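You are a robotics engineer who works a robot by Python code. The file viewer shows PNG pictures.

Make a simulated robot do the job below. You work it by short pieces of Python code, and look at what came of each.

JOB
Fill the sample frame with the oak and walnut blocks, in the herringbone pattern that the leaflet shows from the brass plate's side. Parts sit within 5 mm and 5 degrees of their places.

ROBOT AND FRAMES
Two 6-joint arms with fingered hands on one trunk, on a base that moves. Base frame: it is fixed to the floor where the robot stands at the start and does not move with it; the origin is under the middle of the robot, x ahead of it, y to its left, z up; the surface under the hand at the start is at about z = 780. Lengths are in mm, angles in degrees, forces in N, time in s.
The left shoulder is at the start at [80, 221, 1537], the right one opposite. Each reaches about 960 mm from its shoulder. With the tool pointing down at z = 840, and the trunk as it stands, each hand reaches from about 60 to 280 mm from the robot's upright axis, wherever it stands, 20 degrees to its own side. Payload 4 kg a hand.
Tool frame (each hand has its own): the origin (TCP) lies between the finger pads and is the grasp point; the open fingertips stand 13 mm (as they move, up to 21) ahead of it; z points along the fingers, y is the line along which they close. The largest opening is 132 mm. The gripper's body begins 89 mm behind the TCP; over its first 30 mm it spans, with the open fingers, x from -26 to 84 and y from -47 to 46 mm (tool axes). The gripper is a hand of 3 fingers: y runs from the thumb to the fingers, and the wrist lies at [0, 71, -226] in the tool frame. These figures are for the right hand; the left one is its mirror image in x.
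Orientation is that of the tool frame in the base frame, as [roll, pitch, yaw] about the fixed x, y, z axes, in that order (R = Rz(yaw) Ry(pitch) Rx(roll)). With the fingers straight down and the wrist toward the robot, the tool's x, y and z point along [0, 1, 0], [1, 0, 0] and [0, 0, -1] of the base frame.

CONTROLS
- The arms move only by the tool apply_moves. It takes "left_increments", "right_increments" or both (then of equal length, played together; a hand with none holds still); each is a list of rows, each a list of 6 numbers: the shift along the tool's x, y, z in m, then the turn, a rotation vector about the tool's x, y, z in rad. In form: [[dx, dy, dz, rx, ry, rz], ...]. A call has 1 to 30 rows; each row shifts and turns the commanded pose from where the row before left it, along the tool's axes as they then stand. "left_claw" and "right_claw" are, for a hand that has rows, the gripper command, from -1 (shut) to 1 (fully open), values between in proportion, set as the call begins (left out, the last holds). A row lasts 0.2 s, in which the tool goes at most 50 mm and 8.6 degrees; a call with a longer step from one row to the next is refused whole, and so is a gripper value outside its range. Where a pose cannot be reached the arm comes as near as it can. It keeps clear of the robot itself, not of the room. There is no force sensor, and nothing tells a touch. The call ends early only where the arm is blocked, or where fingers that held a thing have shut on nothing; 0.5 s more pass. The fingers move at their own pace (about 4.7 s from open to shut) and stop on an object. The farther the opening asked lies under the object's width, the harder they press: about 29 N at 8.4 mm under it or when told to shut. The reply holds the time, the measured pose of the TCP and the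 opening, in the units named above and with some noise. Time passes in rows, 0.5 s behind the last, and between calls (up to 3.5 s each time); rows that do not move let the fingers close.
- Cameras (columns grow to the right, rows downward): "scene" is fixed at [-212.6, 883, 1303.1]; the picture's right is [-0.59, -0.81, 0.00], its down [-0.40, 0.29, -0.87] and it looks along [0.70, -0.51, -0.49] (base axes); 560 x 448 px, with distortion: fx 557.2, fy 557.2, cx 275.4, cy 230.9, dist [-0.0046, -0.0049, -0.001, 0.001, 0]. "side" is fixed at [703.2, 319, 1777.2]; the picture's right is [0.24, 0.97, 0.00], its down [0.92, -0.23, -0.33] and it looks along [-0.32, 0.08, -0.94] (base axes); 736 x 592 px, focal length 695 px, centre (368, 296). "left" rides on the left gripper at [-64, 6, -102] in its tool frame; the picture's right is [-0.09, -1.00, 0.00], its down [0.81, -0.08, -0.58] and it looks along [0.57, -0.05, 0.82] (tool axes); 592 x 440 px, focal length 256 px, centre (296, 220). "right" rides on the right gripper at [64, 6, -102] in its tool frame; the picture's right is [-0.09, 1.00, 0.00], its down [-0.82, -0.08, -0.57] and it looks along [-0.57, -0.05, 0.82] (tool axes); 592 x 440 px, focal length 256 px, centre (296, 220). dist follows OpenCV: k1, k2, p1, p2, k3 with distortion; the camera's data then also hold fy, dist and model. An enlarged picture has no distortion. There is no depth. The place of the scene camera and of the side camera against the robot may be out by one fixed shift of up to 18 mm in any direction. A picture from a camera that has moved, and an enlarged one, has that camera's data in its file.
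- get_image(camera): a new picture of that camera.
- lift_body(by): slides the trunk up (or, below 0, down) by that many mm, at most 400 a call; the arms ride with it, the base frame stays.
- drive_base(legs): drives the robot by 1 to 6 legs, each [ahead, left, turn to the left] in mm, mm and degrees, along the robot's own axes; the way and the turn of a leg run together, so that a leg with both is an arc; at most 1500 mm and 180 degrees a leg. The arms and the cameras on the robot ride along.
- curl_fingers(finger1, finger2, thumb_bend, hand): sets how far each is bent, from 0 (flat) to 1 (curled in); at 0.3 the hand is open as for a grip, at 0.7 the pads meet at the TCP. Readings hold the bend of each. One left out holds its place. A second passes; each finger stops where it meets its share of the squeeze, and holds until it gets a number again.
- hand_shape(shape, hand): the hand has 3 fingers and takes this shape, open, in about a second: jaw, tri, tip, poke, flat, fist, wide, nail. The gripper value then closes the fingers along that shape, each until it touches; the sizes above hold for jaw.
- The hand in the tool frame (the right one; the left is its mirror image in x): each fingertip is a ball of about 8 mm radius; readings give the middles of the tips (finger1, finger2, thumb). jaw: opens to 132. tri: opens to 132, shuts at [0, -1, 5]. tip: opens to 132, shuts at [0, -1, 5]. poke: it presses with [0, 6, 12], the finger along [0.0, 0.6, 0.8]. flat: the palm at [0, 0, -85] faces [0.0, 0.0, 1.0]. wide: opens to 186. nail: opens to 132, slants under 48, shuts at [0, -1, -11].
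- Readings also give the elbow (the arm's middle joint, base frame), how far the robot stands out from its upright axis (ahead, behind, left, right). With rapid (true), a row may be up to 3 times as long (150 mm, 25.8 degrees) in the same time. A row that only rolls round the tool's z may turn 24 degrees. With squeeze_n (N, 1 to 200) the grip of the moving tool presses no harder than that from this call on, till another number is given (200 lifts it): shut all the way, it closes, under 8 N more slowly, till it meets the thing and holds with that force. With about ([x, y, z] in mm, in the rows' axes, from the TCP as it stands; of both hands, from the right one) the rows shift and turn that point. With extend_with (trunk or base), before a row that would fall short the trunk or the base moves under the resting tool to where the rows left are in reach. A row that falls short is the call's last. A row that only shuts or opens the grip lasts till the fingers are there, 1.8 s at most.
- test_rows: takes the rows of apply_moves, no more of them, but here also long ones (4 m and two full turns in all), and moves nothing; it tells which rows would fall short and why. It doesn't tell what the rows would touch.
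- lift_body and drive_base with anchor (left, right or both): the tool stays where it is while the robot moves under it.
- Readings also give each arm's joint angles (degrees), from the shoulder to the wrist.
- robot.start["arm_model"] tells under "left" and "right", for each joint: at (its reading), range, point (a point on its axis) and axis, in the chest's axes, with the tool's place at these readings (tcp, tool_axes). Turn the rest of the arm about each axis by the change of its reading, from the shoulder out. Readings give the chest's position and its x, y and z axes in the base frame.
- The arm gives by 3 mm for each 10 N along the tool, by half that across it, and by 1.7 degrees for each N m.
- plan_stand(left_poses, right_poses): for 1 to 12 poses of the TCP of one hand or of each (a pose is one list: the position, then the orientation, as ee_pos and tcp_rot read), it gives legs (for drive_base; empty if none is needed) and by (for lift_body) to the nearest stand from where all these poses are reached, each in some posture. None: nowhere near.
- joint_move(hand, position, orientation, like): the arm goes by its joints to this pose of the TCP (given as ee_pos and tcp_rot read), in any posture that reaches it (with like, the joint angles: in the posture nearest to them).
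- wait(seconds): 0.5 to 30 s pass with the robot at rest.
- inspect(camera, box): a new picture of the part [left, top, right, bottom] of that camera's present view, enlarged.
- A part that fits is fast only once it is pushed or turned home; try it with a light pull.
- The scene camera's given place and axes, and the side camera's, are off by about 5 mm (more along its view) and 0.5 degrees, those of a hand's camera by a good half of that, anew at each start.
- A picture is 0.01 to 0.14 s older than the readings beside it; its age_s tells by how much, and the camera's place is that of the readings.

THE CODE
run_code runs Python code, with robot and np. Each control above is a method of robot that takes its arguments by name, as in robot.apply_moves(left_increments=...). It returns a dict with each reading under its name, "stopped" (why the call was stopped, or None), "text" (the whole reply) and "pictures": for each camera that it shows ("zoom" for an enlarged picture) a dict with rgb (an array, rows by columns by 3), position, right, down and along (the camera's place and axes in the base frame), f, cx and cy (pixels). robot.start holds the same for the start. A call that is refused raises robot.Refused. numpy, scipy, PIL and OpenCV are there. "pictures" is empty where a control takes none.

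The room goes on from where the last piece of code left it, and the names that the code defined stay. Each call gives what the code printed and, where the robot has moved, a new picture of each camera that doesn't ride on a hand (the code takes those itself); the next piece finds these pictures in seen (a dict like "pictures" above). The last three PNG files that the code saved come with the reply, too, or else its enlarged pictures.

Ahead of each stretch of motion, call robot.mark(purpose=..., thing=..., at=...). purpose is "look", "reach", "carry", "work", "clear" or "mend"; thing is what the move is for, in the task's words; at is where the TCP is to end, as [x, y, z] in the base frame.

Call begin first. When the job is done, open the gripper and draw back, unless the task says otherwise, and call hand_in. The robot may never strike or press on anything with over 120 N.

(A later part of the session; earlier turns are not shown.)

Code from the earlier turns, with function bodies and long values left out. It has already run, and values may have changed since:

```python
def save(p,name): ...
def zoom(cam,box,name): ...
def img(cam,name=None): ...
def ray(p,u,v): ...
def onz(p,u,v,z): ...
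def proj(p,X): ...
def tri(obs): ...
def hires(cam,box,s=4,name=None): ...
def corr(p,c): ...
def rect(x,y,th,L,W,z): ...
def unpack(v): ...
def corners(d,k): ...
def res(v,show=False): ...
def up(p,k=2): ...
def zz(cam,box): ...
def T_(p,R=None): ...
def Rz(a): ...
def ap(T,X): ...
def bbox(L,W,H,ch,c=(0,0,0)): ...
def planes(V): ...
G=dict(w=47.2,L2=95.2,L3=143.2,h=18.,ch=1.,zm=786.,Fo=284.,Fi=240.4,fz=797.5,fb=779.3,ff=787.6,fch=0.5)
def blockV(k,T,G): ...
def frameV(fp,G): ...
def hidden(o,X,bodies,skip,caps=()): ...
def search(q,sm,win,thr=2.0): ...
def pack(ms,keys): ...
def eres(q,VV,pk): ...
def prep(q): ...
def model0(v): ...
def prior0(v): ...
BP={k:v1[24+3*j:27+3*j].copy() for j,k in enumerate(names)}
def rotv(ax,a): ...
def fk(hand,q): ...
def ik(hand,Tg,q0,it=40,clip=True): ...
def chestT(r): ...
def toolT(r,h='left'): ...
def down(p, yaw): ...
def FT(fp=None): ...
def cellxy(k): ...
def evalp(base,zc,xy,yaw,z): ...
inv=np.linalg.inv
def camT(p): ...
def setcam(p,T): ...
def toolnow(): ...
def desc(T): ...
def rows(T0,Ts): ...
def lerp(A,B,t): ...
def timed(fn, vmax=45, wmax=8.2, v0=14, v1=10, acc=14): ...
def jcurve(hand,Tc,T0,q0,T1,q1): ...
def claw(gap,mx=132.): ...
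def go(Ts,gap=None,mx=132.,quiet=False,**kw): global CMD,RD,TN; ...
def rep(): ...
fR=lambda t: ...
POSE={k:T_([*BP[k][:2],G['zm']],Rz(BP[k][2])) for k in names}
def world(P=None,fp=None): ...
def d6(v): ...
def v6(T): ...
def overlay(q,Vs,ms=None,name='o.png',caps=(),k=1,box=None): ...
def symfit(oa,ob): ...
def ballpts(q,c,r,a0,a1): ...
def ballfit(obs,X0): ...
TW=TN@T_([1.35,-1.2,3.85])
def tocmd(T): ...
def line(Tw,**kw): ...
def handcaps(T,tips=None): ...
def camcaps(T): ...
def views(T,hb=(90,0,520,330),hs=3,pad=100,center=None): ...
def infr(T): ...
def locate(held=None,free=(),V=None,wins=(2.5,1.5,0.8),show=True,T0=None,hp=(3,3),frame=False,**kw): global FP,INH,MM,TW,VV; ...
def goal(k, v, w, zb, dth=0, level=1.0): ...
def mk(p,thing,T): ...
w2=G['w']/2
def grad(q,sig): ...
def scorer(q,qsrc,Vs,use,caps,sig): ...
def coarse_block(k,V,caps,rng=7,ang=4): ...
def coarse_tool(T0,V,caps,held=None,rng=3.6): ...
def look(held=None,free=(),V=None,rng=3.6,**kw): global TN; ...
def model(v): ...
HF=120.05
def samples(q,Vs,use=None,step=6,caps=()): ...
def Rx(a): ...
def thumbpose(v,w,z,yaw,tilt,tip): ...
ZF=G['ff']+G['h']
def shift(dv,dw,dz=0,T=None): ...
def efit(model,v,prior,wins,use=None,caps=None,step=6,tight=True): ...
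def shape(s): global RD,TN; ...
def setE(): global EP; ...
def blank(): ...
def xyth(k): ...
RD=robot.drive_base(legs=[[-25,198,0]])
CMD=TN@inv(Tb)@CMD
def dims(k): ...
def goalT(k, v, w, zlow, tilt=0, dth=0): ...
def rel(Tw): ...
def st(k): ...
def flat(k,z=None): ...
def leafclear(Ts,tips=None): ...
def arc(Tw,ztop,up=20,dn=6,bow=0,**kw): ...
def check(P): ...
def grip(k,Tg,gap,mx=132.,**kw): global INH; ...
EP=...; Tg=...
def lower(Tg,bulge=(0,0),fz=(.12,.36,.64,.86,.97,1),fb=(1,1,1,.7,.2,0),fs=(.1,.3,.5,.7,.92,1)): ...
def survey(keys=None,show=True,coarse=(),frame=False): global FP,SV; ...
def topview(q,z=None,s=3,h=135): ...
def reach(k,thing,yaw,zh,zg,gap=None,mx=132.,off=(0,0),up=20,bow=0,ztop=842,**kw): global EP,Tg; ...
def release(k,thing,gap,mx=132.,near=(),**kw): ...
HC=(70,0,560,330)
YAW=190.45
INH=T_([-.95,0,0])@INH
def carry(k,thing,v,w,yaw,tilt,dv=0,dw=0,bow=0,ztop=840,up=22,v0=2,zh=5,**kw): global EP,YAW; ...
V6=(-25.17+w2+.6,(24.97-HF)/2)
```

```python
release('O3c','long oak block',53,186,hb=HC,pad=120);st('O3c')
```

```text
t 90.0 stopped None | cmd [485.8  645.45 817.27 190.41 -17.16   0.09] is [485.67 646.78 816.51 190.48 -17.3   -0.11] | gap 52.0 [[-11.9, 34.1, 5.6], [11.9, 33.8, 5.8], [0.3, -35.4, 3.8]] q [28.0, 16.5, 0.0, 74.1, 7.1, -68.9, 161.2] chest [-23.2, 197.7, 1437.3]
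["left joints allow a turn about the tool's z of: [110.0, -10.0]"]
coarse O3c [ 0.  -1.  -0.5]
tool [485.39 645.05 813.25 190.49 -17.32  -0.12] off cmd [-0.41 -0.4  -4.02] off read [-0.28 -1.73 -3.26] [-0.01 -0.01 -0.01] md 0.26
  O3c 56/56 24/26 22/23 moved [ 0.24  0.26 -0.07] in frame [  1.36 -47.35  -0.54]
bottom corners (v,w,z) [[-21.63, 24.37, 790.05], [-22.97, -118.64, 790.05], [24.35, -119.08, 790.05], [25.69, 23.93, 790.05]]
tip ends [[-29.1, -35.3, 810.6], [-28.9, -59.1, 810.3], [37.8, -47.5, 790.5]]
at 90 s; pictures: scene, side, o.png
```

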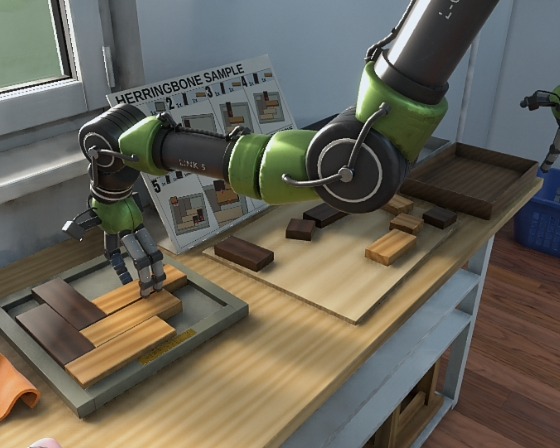

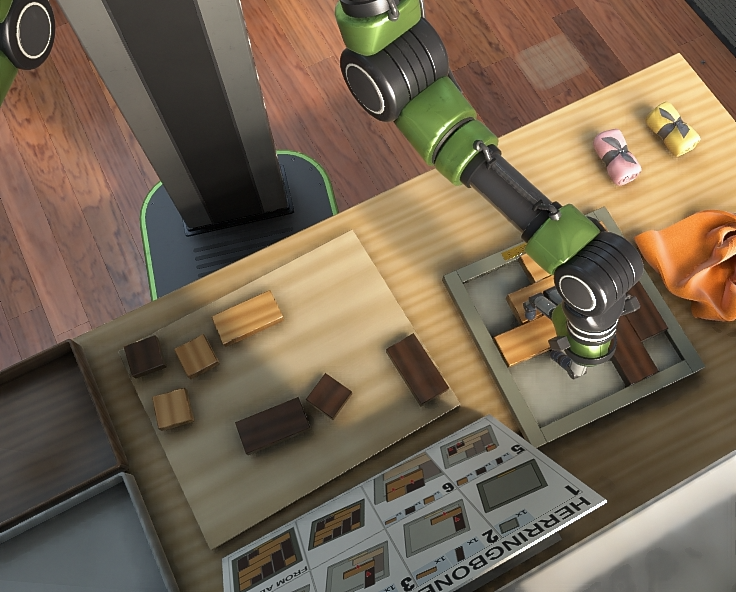

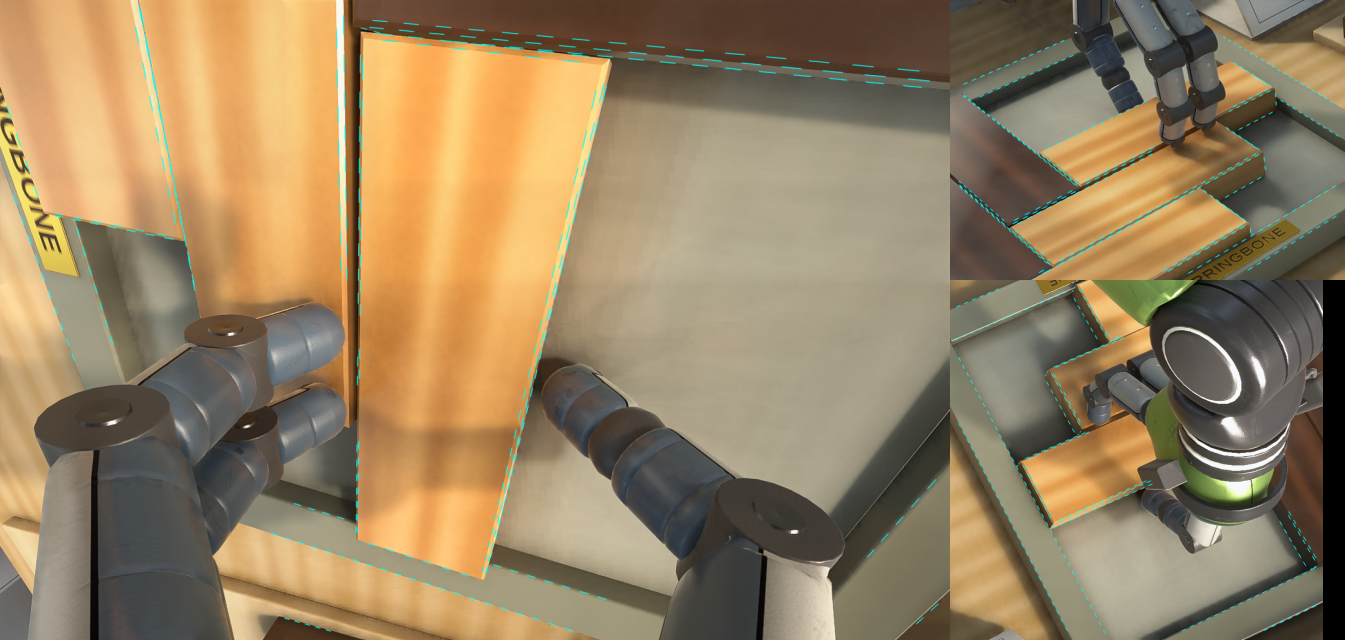

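```python
mk('work','long oak block',shift(-6,16,2,TW))
go([shift(-1,7,2),shift(-2.6,14,2.5),shift(-4,16,2.5),shift(-5.3,16,2.5),shift(-6.1,16,2.5)]);look(free=['O3c'],hb=HC,pad=120,show=False);st('O3c');blank()
```

```text
t 91.4 stopped None | cmd [476.9  660.08 819.77 190.41 -17.16   0.09] is [476.3  661.09 818.55 190.37 -17.31   0.01] | gap 53.7 [[-11.9, 34.1, 5.6], [11.9, 33.8, 5.8], [0.0, -36.2, 4.5]] q [30.1, 16.2, 0.0, 74.8, 7.9, -69.6, 159.0] chest [-23.0, 197.9, 1437.3]
["left joints allow a turn about the tool's z of: [110.0, -10.0]"]
coarse O3c [0.  2.5 1. ]
tool [475.93 660.   815.21 190.45 -17.32  -0.05] off cmd [-0.97 -0.08 -4.55] off read [-0.37 -1.1  -3.33] [-0.01 -0.03 -0.08] md 0.34
  O3c 48/51 24/25 27/30 moved [ 0.1  -0.53 -0.36] in frame [ -0.61 -47.23   0.11]
bottom corners (v,w,z) [[-24.4, 24.24, 790.05], [-24.14, -118.78, 790.05], [23.18, -118.69, 790.05], [22.91, 24.33, 790.05]]
tip ends [[-35.7, -18.9, 812.5], [-35.5, -42.7, 812.2], [31.8, -30.8, 791.5]]
at 91 s; pictures: scene, side, o.png
```

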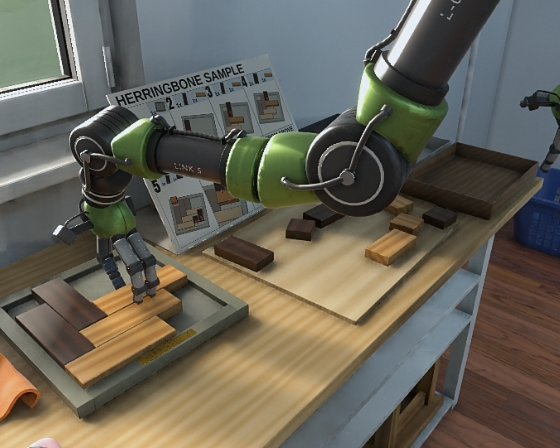

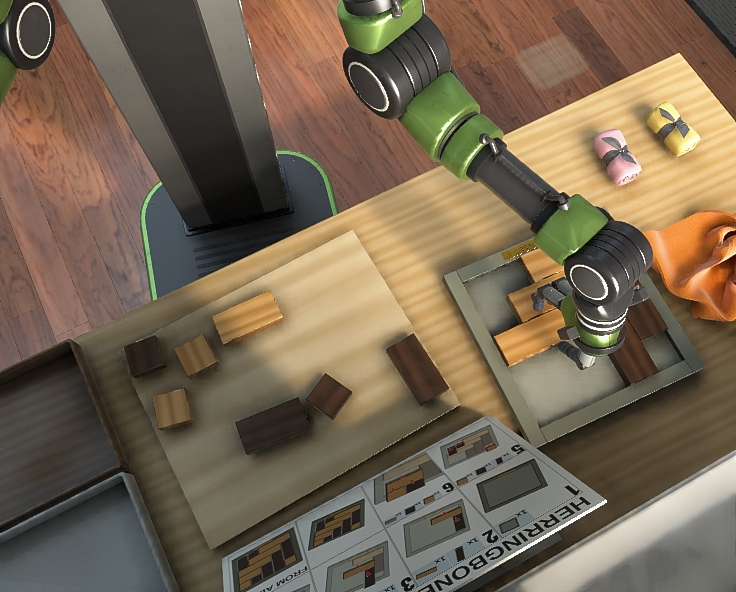

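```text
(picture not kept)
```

```python
Tc=chestT(RD)
for z in (813,833,845):
    print(z,ik('left',inv(Tc)@tocmd(down([*cellxy('P5'),z],100.45)@T_([0,0,0],Rx(-17))),[30,20,0,70,30,-100,70],clip=False))
def reach(k,thing,yaw,zh,zg,gap=None,mx=186.,off=(0,0),up=20,bow=0,ztop=842,back=None,**kw):
    global EP,Tg,CMD
    EP=np.array([-.3,-.3,-5]);Tg=down([*xyth(k)[:2],zg],yaw)@T_([*off,0]);c0=CMD;P=[]
    if back: CMD=shift(*back);P=[CMD]
    P+=arc(T_([0,0,zh-zg])@Tg,ztop,up=up,dn=4,bow=bow);CMD=c0
    if check(P+[tocmd(Tg)]):
        mk('reach',thing,Tg);go(P,gap=gap,mx=mx);look(free=[k],**kw);print('top middle in tool',ap(inv(TW)@POSE[k],[0,0,18]));return True
if reach('W2b','two-cell walnut block',xyth('W2b')[2]+90,824,801.3,gap=58,back=(1.5,0,2),ztop=846,hb=HC,pad=100,show=False): survey()
```

```text
813 (array([ 30.48,  32.84,   0.  ,  48.41,  21.55, -89.59,  68.24]), np.float64(0.004103687954540585), np.float64(25.409560069826668))
833 (array([ 30.48,  31.76,   0.  ,  53.66,  21.59, -93.47,  69.77]), np.float64(0.0014098431366792853), np.float64(21.530762960221693))
845 (array([ 30.48,  31.31,   0.  ,  56.45,  21.66, -95.64,  70.64]), np.float64(0.000917648645310138), np.float64(19.363089165316623))
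rows 17 joint margin 12.5 leaflet 65.0
t 95.1 stopped None | cmd [488.62 449.48 829.   107.3    0.     0.  ] is [488.93 449.87 828.3  107.21  -0.24  -0.24] | gap 58.1 [[-11.8, 36.9, 4.9], [12.5, 37.0, 4.7], [0.3, -37.8, 4.3]] q [13.5, 6.0, 0.0, 88.0, 39.7, -90.5, 95.2] chest [-23.1, 197.3, 1437.3]
["left joints allow a turn about the tool's z of: [40.0, -70.0]"]
coarse W2b [0. 0. 0.]
tool [488.02 449.05 824.74 107.21  -0.25  -0.25] off cmd [-0.6  -0.43 -4.26] off read [-0.9  -0.82 -3.57] [-0.01 -0.01  0.  ] md 0.14
  W2b 47/48 36/37 8/12 moved [0.   0.1  0.05] in frame [ -27.58 -240.26    6.88]
top middle in tool [-0.24  0.05 20.06]
frame shift [ 0.1  -0.03 -0.02] md 0.48
  O3a [-96.42  48.     0.11] v -120.22 -72.62 w -23.56 119.55
  W3a [-1.05 96.25  0.03] v -72.58 70.47 w 72.55 119.95
  W3b [48.22 48.7  -0.04] v -23.3 119.75 w 24.99 72.41
  O3b [-48.86   0.96  -0.  ] v -72.52 -25.19 w -70.55 72.47
  O3c [ -0.78 -47.29   0.16] v -24.63 23.07 w -118.87 24.28
at 95 s; pictures: scene, side, top.png
```

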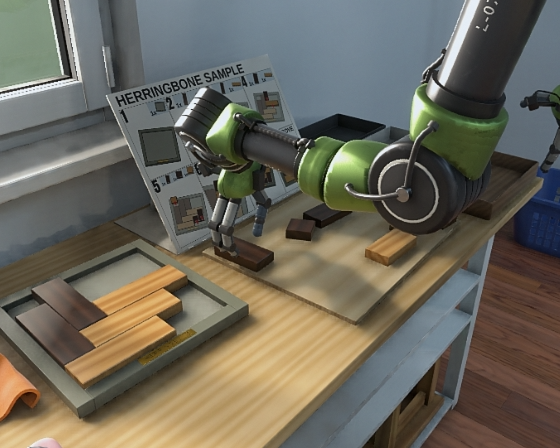

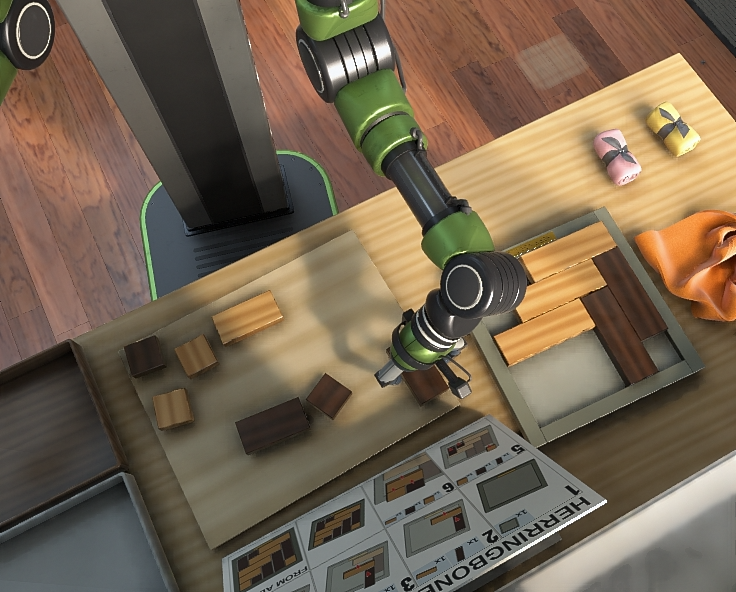

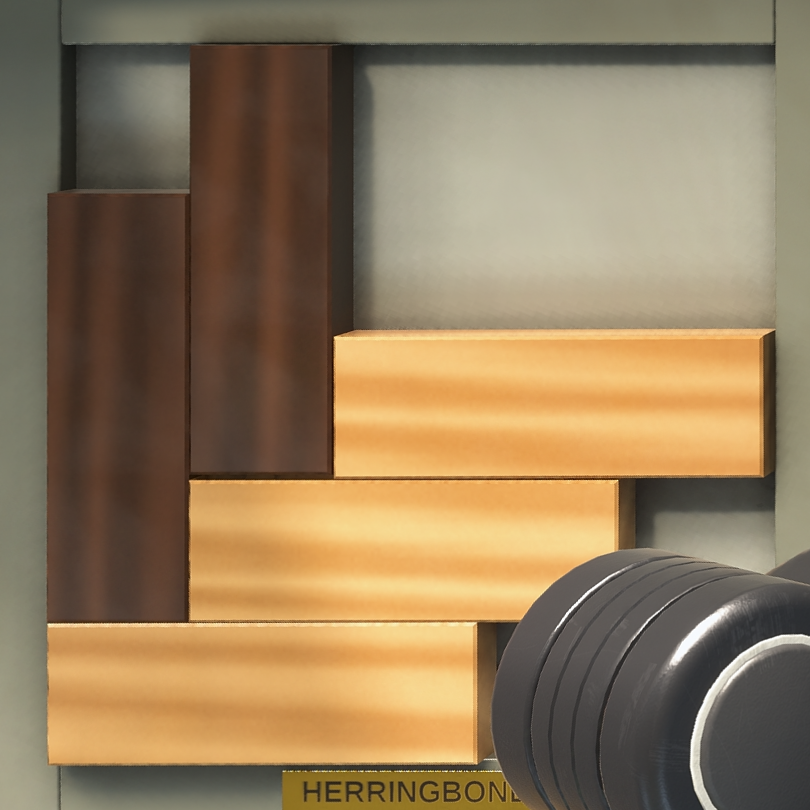

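```python
grip('W2b',down([*xyth('W2b')[:2],801.8],xyth('W2b')[2]+90),30,186,hb=HC,pad=90)
V5=(71.6,0.95)
if ap(INH,[0,0,18])[2]<-2.3: carry('W2b','two-cell walnut block',*V5,100.45,14.5,dw=-.6,ztop=842,hb=HC,pad=110,wins=(.7,))
```

```text
t 96.0 stopped None | cmd [488.9  449.71 806.06 107.35   0.    -0.  ] is [488.75 451.05 803.83 107.16  -0.17   0.04] | gap 58.1 [[-11.8, 36.9, 4.9], [12.5, 37.0, 4.7], [0.3, -37.8, 4.3]] q [13.7, 6.5, 0.0, 83.5, 39.8, -87.6, 92.7] chest [-23.2, 197.3, 1437.3]
["left joints allow a turn about the tool's z of: [50.0, -70.0]"]
t 97.2 stopped None | cmd [488.9  449.71 806.06 107.35   0.    -0.  ] is [488.75 451.2  803.72 107.14  -0.18   0.04] | gap 43.7 [[-11.9, 29.4, 5.3], [11.6, 29.4, 5.3], [-0.8, -28.3, 2.2]] q [13.7, 6.5, 0.0, 83.4, 39.8, -87.6, 92.7] chest [-23.2, 197.3, 1437.3]
["left joints allow a turn about the tool's z of: [50.0, -70.0]"]
tool [488.35 450.03 800.88 107.15  -0.19   0.03] off cmd [-0.55  0.32 -5.18] off read [-0.4  -1.17 -2.84] [-0.   -0.   -0.01] md 0.09
  W2b 37/38 21/22 8/9 moved [-0.24  0.9   1.76 -1.7  -0.21  0.22] in frame [ -27.75 -238.62    6.91]
  top middle in tool [ 0.3   1.44 -4.65] corner z [787.04 786.75 788.   788.29]
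tip middles below top [9.02 9.01 6.11]
rows 13 joint margin 16.2 leaflet 53.6
t 100.3 stopped None | cmd [543.17 698.09 836.57 100.23 -16.2    0.27] is [543.63 700.41 834.97 100.01 -16.26   0.52] | gap 43.7 [[-11.9, 29.4, 5.3], [11.6, 29.4, 5.3], [-0.8, -28.3, 2.2]] q [30.4, 31.0, 0.0, 54.9, 22.1, -94.5, 69.9] chest [-21.3, 198.3, 1436.8]
["left joints allow a turn about the tool's z of: [70.0, -90.0]"]
tool [542.96 698.17 832.22 100.04 -16.28   0.48] off cmd [-0.21  0.07 -4.35] off read [-0.66 -2.24 -2.74] [-0.01 -0.03 -0.03] md 0.35
  W2b 38/38 22/27 7/7 moved [ 0.02 -0.01 -0.04  0.14 -0.07  0.01] in frame [71.09 -0.83 -0.15]
  top middle in tool [ 0.3   1.38 -4.61] corner z [825.51 825.73 813.71 813.49]
bottom corners (v,w,z) [[118.75, 21.93, 825.51], [23.58, 22.17, 825.73], [23.44, -23.59, 813.71], [118.6, -23.83, 813.49]]
tip ends [[83.5, 24.2, 827.8], [60.0, 24.3, 828.0], [72.0, -32.0, 813.6]]
at 100 s; pictures: scene, side, o.png
```

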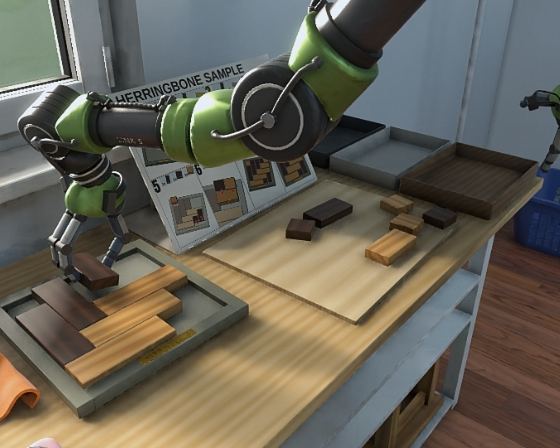

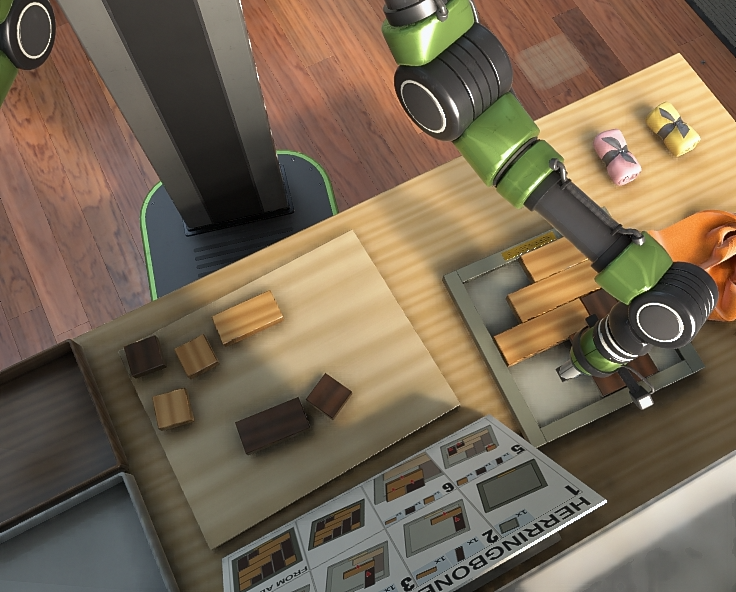

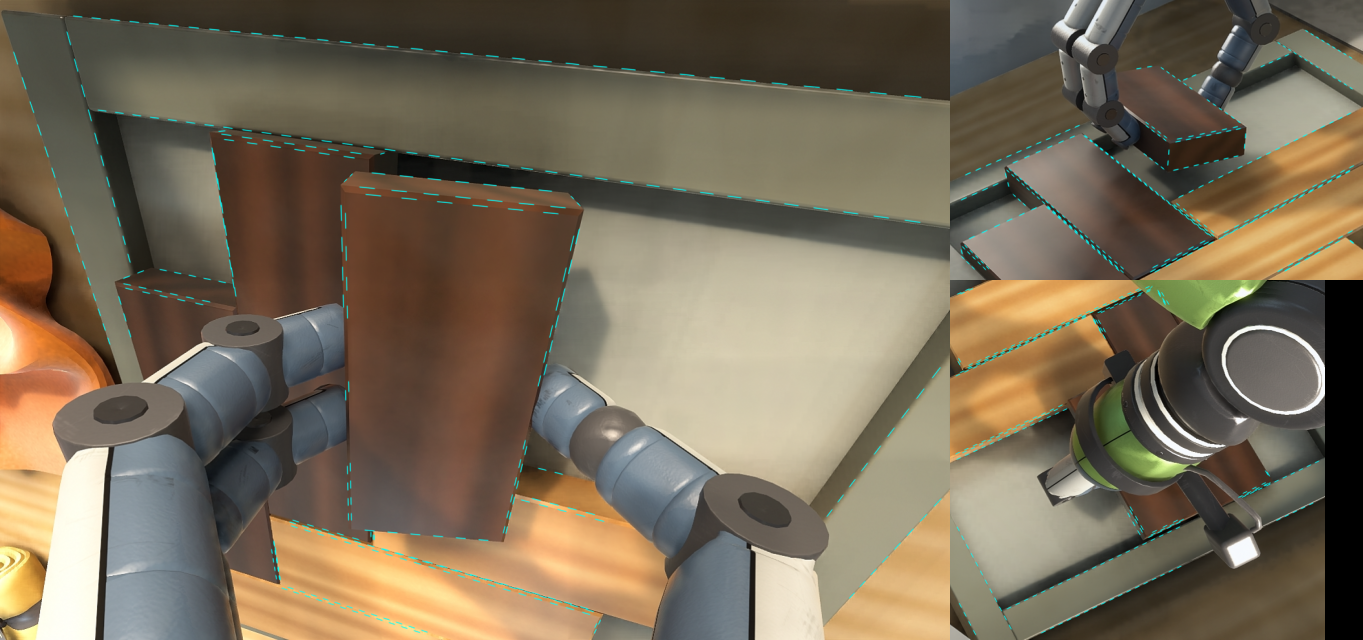

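```python
lower(goalT('W2b',71.5,V5[1]+1.4,G['ff']+4.2,14.7),fs=(.4,.7,.85,.95,1,1));look('W2b',hb=HC,pad=110,show=False,wins=(.7,));st('W2b');blank()
c=ap(inv(FT()),world()['W2b'][:4])
if c[:,2].min()<796 and c[:,0].max()<120.1: release('W2b','two-cell walnut block',53,186,hb=HC,pad=110);st('W2b')
```

```text
t 101.7 stopped None | cmd [543.12 700.54 817.22 100.42 -16.18   0.13] is [543.68 702.44 815.58  99.97 -16.33   0.42] | gap 43.7 [[-11.9, 29.4, 5.3], [11.6, 29.4, 5.3], [-0.8, -28.3, 2.2]] q [30.6, 32.3, 0.0, 49.4, 22.0, -90.6, 68.2] chest [-21.7, 198.0, 1436.8]
["left joints allow a turn about the tool's z of: [40.0, -90.0]"]
tool [543.13 700.62 813.16 100.08 -16.34   0.38] off cmd [ 0.01  0.09 -4.06] off read [-0.56 -1.82 -2.42] [-0.01 -0.01 -0.11] md 0.38
  W2b 37/38 11/18 7/7 moved [ 0.02 -0.01  0.04 -0.17 -0.02 -0.02] in frame [71.74  1.55 -0.16]
  top middle in tool [ 0.29  1.42 -4.65] corner z [806.54 806.58 794.64 794.6 ]
bottom corners (v,w,z) [[119.39, 24.31, 806.54], [24.22, 24.57, 806.58], [24.09, -21.21, 794.64], [119.26, -21.47, 794.6]]
tip ends [[84.1, 26.6, 808.8], [60.6, 26.7, 808.9], [72.6, -29.6, 794.5]]
t 102.8 stopped None | cmd [543.12 700.54 817.22 100.42 -16.18   0.13] is [543.24 701.23 815.22 100.07 -16.27   0.39] | gap 52.0 [[-12.2, 33.6, 4.6], [12.0, 33.6, 4.9], [-0.1, -34.4, 3.6]] q [30.6, 32.3, 0.0, 49.3, 22.1, -90.6, 68.1] chest [-21.5, 198.1, 1436.8]
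["left joints allow a turn about the tool's z of: [40.0, -90.0]"]
coarse W2b [ 1.5 -1.  -1. ]
tool [542.86 700.26 812.48 100.09 -16.27   0.39] off cmd [-0.25 -0.27 -4.73] off read [-0.38 -0.97 -2.74] [-0.01  0.01 -0.02] md 0.31
  W2b 26/33 15/17 4/6 moved [-0.36  0.26  0.45] in frame [72.88  0.81 -0.71]
bottom corners (v,w,z) [[120.75, 23.88, 790.05], [25.59, 25.05, 790.05], [25.01, -22.26, 790.05], [120.17, -23.44, 790.05]]
tip ends [[84.1, 30.1, 809.9], [59.9, 30.3, 809.8], [71.5, -35.4, 790.8]]
at 103 s; pictures: scene, side, o.png
```

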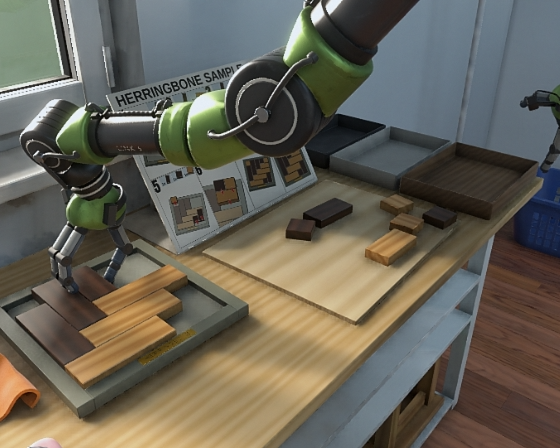

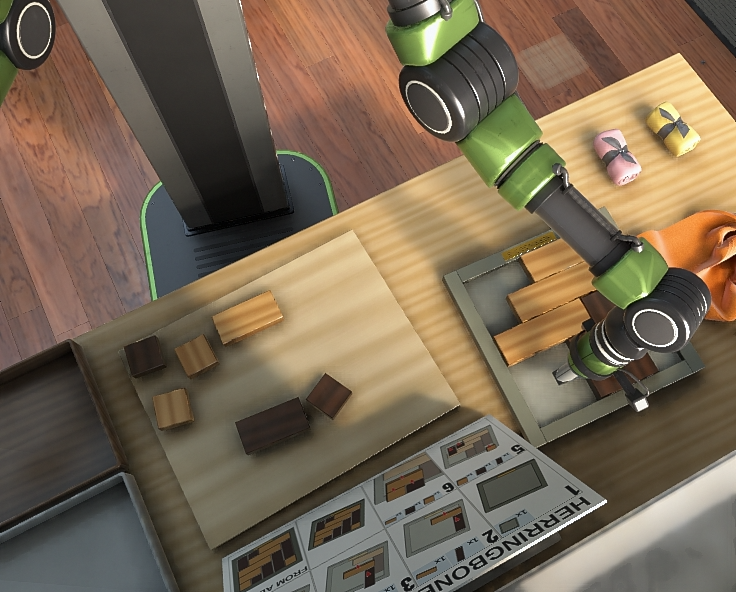

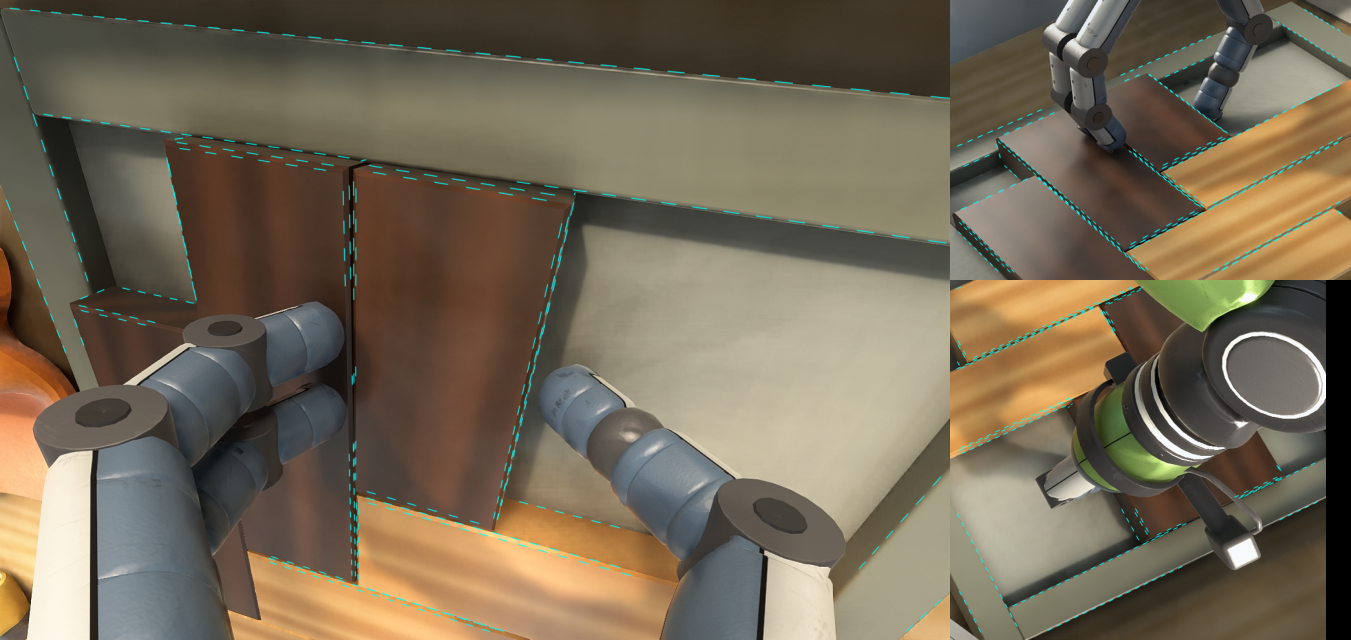

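```python
POSE['W2b']=FT()@T_([71.7,0.7,G['ff']],Rz(-.3));locate(free=['W2b'],V=VV,T0=TW,wins=(.6,),show=False);st('W2b')
def fingerpts(gap):
    a=gap-64;out=[]
    yf=40.1+a/2;yt=41.2+a/2
    sf=np.radians(np.interp(gap,[44,64,132,150],[39,34,4,-3]));sth=np.radians(np.interp(gap,[44,64,132,150],[24,19,-3,-9]))
    for x in(-12,12):
        for s in(0,5,10,15):out.append(([x,yf+s*np.sin(sf),5-s*np.cos(sf)],7.6,'f'))
        for xx in(-4,4):out.append(([x+xx,yf+7.5*np.cos(sf),5+7.5*np.sin(sf)],1.5,'fn'))
    for s in(0,5,10,15):out.append(([0,-yt-s*np.sin(sth),4-s*np.cos(sth)],8.6,'t'))
    for xx in(-4,4):out.append(([xx,-yt-8.5*np.cos(sth),4+8.5*np.sin(sth)],1.5,'tn'))
    return out
def room(T,gap,skip=()):
    out={}
    for k,P in POSE.items():
        if k in skip: continue
        h=np.array([*dims(k),18])/2
        for c,r,nm in fingerpts(gap):
            d=np.abs(ap(inv(P)@T,c)-[0,0,9])-h;d=np.linalg.norm(np.maximum(d,0))+min(d.max(),0)-r
            if d<6: out[(k,nm[0])]=round(float(min(out.get((k,nm[0]),9),d)),1)
    return out
for ox,oy,g in((0,0,54),(4,0,54),(7,0,54),(7,1,53),(-7,0,54)): print('W1b',ox,oy,g,room(down([*xyth('W1b')[:2],802],130.9)@T_([ox,oy,0]),g))
for ox,oy,g in((0,0,53),(-7,0,53),(-7,-1,52),(7,-1,52)): print('O1a',ox,oy,g,room(down([*xyth('O1a')[:2],802],105.9)@T_([ox,oy,0]),g))
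for ox,oy,g in((0,0,101),(0,1,100),(7,1,100)): print('O2',ox,oy,g,room(down([*xyth('O2')[:2],802],102.2)@T_([ox,oy,0]),g))
print('O1b',room(down([*xyth('O1b')[:2],802],92.8),58),'W1a',room(down([*xyth('W1a')[:2],802],97.5),58));blank()
```

```text
tool [542.85 700.27 812.47 100.1  -16.27   0.4 ] off cmd [-0.26 -0.26 -4.75] off read [-0.39 -0.96 -2.75] [-0.  0. -0.] md 0.31
  W2b 34/35 15/17 10/11 moved [-0.03  0.13 -0.39] in frame [71.67  0.83 -0.69]
bottom corners (v,w,z) [[119.53, 23.91, 790.05], [24.37, 25.06, 790.05], [23.8, -22.26, 790.05], [118.96, -23.4, 790.05]]
tip ends [[84.0, 30.1, 809.9], [59.8, 30.3, 809.8], [71.5, -35.4, 790.8]]
W1b 0 0 54 {('W1b', 'f'): 3.8, ('W1b', 't'): 3.9, ('W2a', 't'): -1.2}
W1b 4 0 54 {('W1b', 'f'): 3.8, ('W1b', 't'): 3.9, ('W2a', 't'): -3.2}
W1b 7 0 54 {('W1b', 'f'): 3.8, ('W1b', 't'): 3.9, ('W2a', 't'): -4.5}
W1b 7 1 53 {('W1b', 'f'): 4.3, ('W1b', 't'): 2.4, ('W2a', 't'): -3.5}
W1b -7 0 54 {('W1b', 'f'): 3.8, ('W1b', 't'): 3.9, ('W2a', 't'): 2.3}
O1a 0 0 53 {('O2', 'f'): -5.5, ('O1a', 'f'): 3.3, ('O1a', 't'): 3.4, ('W1a', 't'): 3.8}
O1a -7 0 53 {('O2', 'f'): -6.0, ('O1a', 'f'): 3.3, ('O1a', 't'): 3.4}
O1a -7 -1 52 {('O2', 'f'): -4.5, ('O1a', 'f'): 1.8, ('O1a', 't'): 3.9}
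O1a 7 -1 52 {('O2', 'f'): -5.1, ('O1a', 'f'): 1.8, ('O1a', 't'): 3.9, ('W1a', 't'): -1.4}
O2 0 0 101 {('O2', 'f'): 3.4, ('O2', 't'): 3.5, ('O1a', 't'): -2.8}
O2 0 1 100 {('O2', 'f'): 3.9, ('O2', 't'): 2.0, ('O1a', 't'): -1.3}
O2 7 1 100 {('O2', 'f'): 3.9, ('O2', 't'): 2.0, ('O1a', 't'): -0.9}
O1b {('O1b', 'f'): 5.8, ('O1b', 't'): 5.9} W1a {('O1a', 'f'): -6.2, ('W1a', 'f'): 5.8, ('W1a', 't'): 5.9}
at 103 s; pictures: o.png
```

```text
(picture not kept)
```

```python
mk('work','two-cell walnut block',shift(0,4.9,2,TW))
go([shift(2,2.2,1.5),shift(4,3.9,2),shift(4.5,5.0,2)])
if reach('W1b','small walnut block',xyth('W1b')[2]+90,824,803.9,gap=54,off=(-6,0),back=(0,-2,2),ztop=846,bow=20,hb=HC,pad=90,show=False): survey();print(room(T_([0,0,803.9-TW[2,3]])@TW,RD['left_finger_gap']))
```

```text
t 103.7 stopped None | cmd [546.63 706.27 819.22 100.42 -16.18   0.13] is [547.06 706.69 815.83 100.03 -16.21   0.51] | gap 52.7 [[-12.2, 33.6, 4.6], [12.0, 33.6, 4.9], [-0.1, -36.0, 4.5]] q [30.9, 33.6, 0.0, 47.3, 22.0, -90.0, 67.7] chest [-21.4, 198.2, 1436.8]
["left joints allow a turn about the tool's z of: [40.0, -90.0]"]
rows 15 joint margin 17.7 leaflet 56.3
t 107.0 stopped None | cmd [501.23 320.98 829.   130.89   0.     0.  ] is [501.64 321.17 826.59 130.57  -0.2    0.01] | gap 52.9 [[-12.2, 33.6, 4.6], [12.0, 33.6, 4.9], [-0.1, -36.0, 4.5]] q [-6.2, 3.0, 0.0, 91.5, 28.6, -66.0, 131.7] chest [-23.1, 197.4, 1437.4]
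["left joints allow a turn about the tool's z of: [80.0, -30.0]"]
coarse W1b [0. 1. 1.]
tool [501.73 320.64 823.38 130.56  -0.2    0.  ] off cmd [ 0.5  -0.33 -5.62] off read [ 0.09 -0.52 -3.22] [-0.   -0.01  0.01] md 0.11
  W1b 20/29 16/20 4/5 moved [-0.02 -0.36 -1.07] in frame [ -44.03 -371.51   30.36]
top middle in tool [ 6.6   1.09 18.71]
frame shift [ 0.09 -0.01 -0.03] md 0.48
  O3a [-96.42  48.     0.11] v -120.22 -72.62 w -23.55 119.56
  W3a [-1.06 96.23  0.04] v -72.59 70.46 w 72.52 119.94
  W3b [48.19 48.67  0.07] v -23.34 119.73 w 24.93 72.41
  O3b [-48.85   0.94   0.01] v -72.52 -25.19 w -70.58 72.45
  O3c [ -0.82 -47.31   0.22] v -24.74 23.11 w -118.9 24.29
  W2b [71.67  0.85 -0.74] v 23.79 119.56 w -23.42 25.12
{('W1b', 'f'): 2.1, ('W1b', 't'): 4.6, ('W2a', 't'): 2.5}
at 107 s; pictures: scene, side, top.png
```

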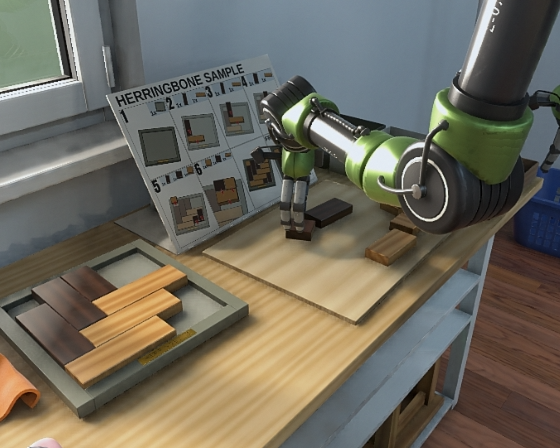

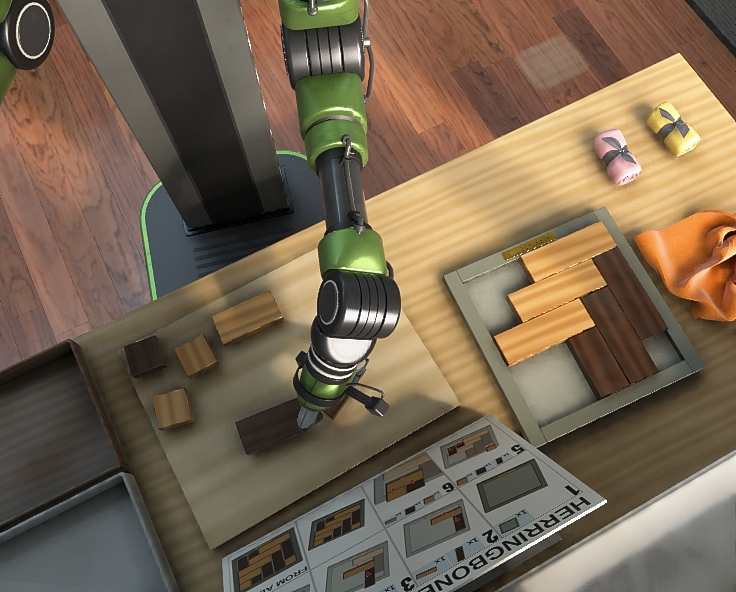

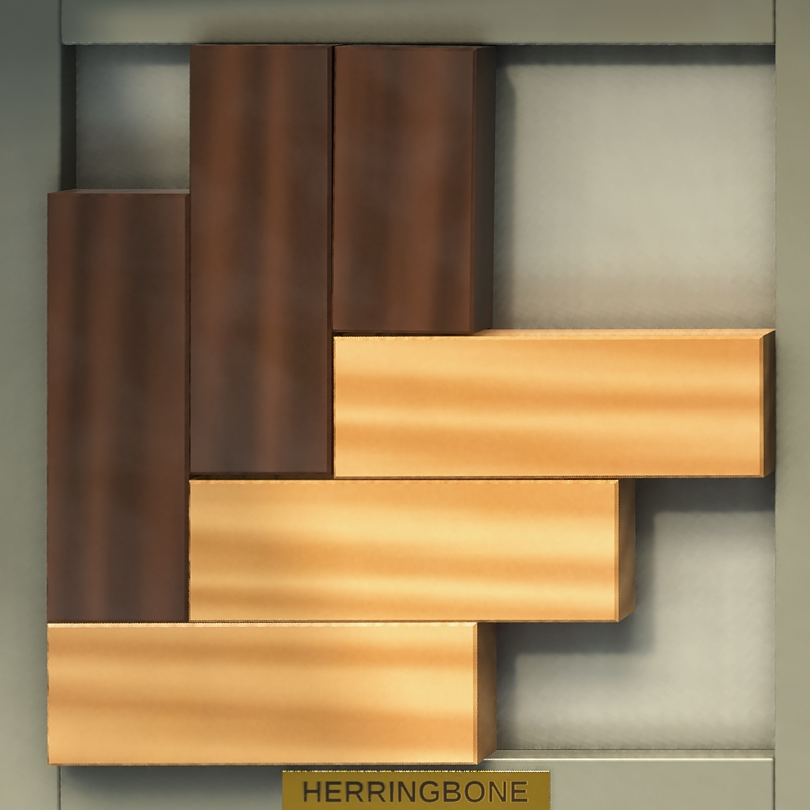

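```python
POSE['W1b']=T_([*BP['W1b'][:2],G['zm']],Rz(BP['W1b'][2]));locate(V=VV,T0=TW,wins=(.7,),show=False)
Tg=down([*xyth('W1b')[:2],804.0],xyth('W1b')[2]+90.2)@T_([-6,.5,0]);print(room(Tg,54))
grip('W1b',Tg,30,186,hb=HC,pad=80)
YAW=190.45;V8=(-95.9,-23.55-w2-.5)
mk('carry','small walnut block',goal('W1b',*V8,G['ff']+8))
go([shift(0,0,3),shift(0,0,7),shift(0,0,12)]);look('W1b',hb=HC,pad=80,wins=(.7,))
```

```text
tool [501.69 320.75 823.45 130.57  -0.2   -0.01] off cmd [ 0.46 -0.23 -5.55] off read [ 0.05 -0.42 -3.14] [ 0.   -0.01 -0.01] md 0.12
{('W1b', 'f'): 4.3, ('W1b', 't'): 3.4, ('W2a', 't'): 3.0}
t 108.2 stopped None | cmd [500.13 321.3  809.55 131.09   0.    -0.  ] is [499.62 322.37 807.96 131.06  -0.32  -0.01] | gap 52.9 [[-12.2, 33.6, 4.6], [12.0, 33.6, 4.9], [-0.1, -36.0, 4.5]] q [-6.2, 2.9, 0.0, 88.4, 29.1, -63.0, 130.5] chest [-23.0, 197.3, 1437.4]
["left joints allow a turn about the tool's z of: [90.0, -30.0]"]
t 109.4 stopped None | cmd [500.13 321.3  809.55 131.09   0.    -0.  ] is [499.67 322.37 807.94 131.06  -0.3   -0.03] | gap 43.4 [[-11.9, 30.0, 5.8], [12.4, 29.4, 4.9], [0.3, -27.0, 3.2]] q [-6.2, 2.9, 0.0, 88.4, 29.1, -63.0, 130.5] chest [-23.0, 197.4, 1437.4]
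["left joints allow a turn about the tool's z of: [90.0, -30.0]"]
tool [499.9  321.39 804.25 131.06  -0.31  -0.02] off cmd [-0.23  0.1  -5.3 ] off read [ 0.23 -0.98 -3.69] [-0.  0.  0.] md 0.04
  W1b 21/21 8/12 3/3 moved [ 0.16  1.04  0.74 -1.94 -0.27  0.34] in frame [ -44.74 -370.55   30.74]
  top middle in tool [ 5.92  1.15 -1.43] corner z [787.12 786.88 788.23 788.46]
tip middles below top [6.08 5.19 3.79]
t 111.3 stopped None | cmd [500.13 321.3  821.55 131.09   0.    -0.  ] is [500.21 321.45 819.43 131.07  -0.28  -0.03] | gap 43.4 [[-11.9, 30.0, 5.8], [12.4, 29.4, 4.9], [0.3, -27.0, 3.2]] q [-6.3, 2.7, 0.0, 90.5, 28.6, -64.7, 131.6] chest [-23.0, 197.3, 1437.4]
["left joints allow a turn about the tool's z of: [90.0, -30.0]"]
tool [499.64 321.08 815.87 131.07  -0.28  -0.03] off cmd [-0.49 -0.22 -5.68] off read [-0.57 -0.37 -3.56] [-0.  0.  0.] md 0.06
  W1b 20/21 9/12 3/3 moved [-0.   -0.05 -0.   -0.19  0.01  0.08] in frame [ -45.02 -370.86   30.83]
  top middle in tool [ 5.91  1.15 -1.43] corner z [798.64 798.41 799.93 800.16]
at 111 s; pictures: scene, side, o.png
```

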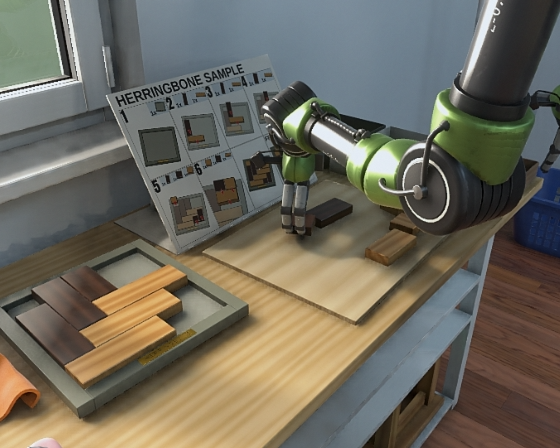

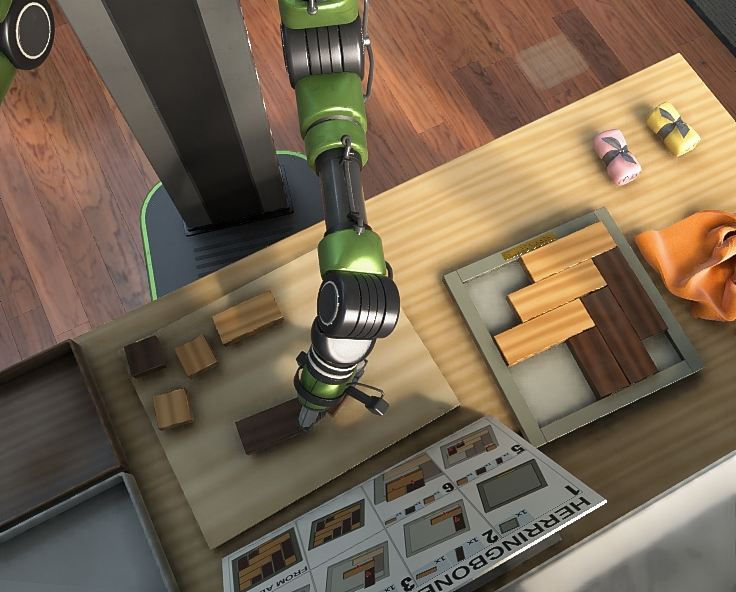

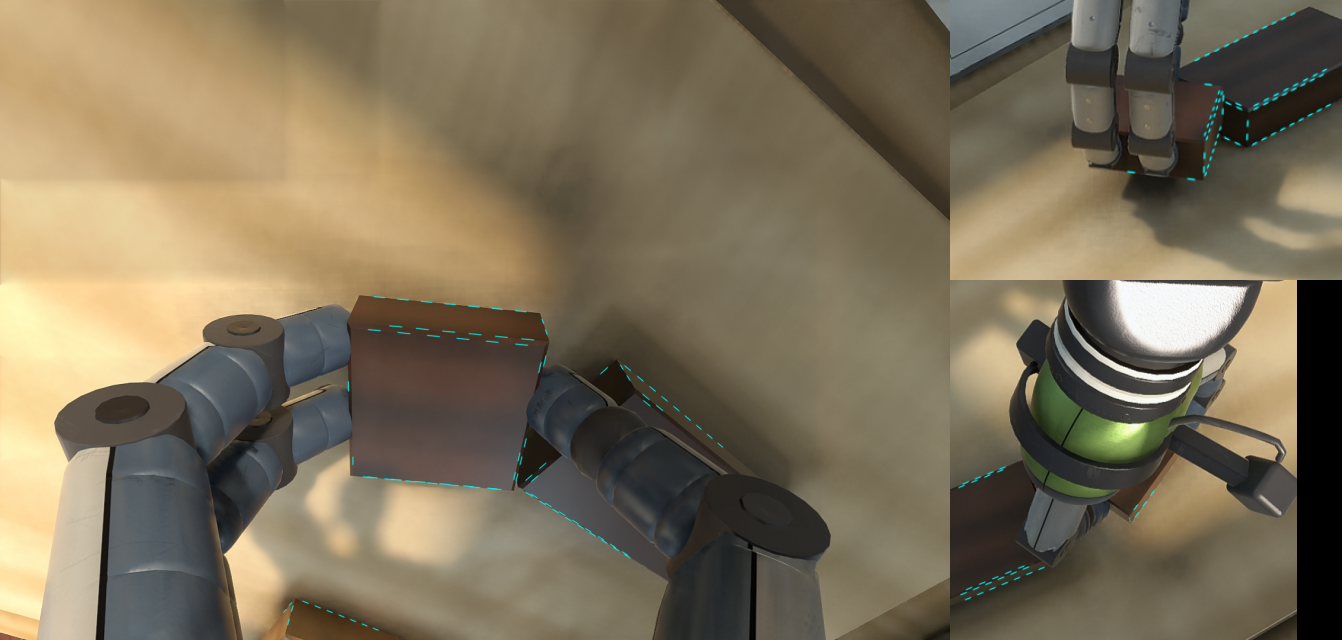

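```python
carry('W1b','small walnut block',*V8,190.45,-10,dw=-1.2,ztop=842,up=10,v0=8,zh=3.5,hb=HC,pad=100,wins=(.7,))
```

```text
rows 14 joint margin 30.1 leaflet 106.2
t 114.5 stopped None | cmd [382.99 629.86 837.15 190.23   7.88   0.21] is [382.85 632.63 835.39 190.18   7.65   0.07] | gap 43.4 [[-12.3, 28.4, 4.7], [11.5, 29.4, 4.7], [0.5, -29.1, 3.2]] q [40.7, -12.3, 0.0, 106.6, 27.7, -54.2, 141.4] chest [-24.8, 198.5, 1438.0]
["left joints allow a turn about the tool's z of: [100.0, -20.0]"]
tool [383.13 630.4  832.41 190.18   7.67   0.06] off cmd [ 0.13  0.54 -4.74] off read [ 0.28 -2.24 -2.98] [ 0.01 -0.01 -0.  ] md 0.34
  W1b 21/21 10/10 14/14 moved [ 0.1  -0.13  0.13  0.52 -0.05  0.01] in frame [-96.29 -48.82  -0.01]
  top middle in tool [ 5.83  0.86 -1.57] corner z [812.34 812.18 819.81 819.96]
bottom corners (v,w,z) [[-119.63, -25.14, 812.34], [-119.64, -72.46, 812.18], [-72.94, -72.49, 819.81], [-72.94, -25.18, 819.96]]
tip ends [[-125.6, -30.6, 816.5], [-126.7, -54.4, 816.3], [-68.8, -43.7, 824.5]]
at 115 s; pictures: scene, side, o.png
```

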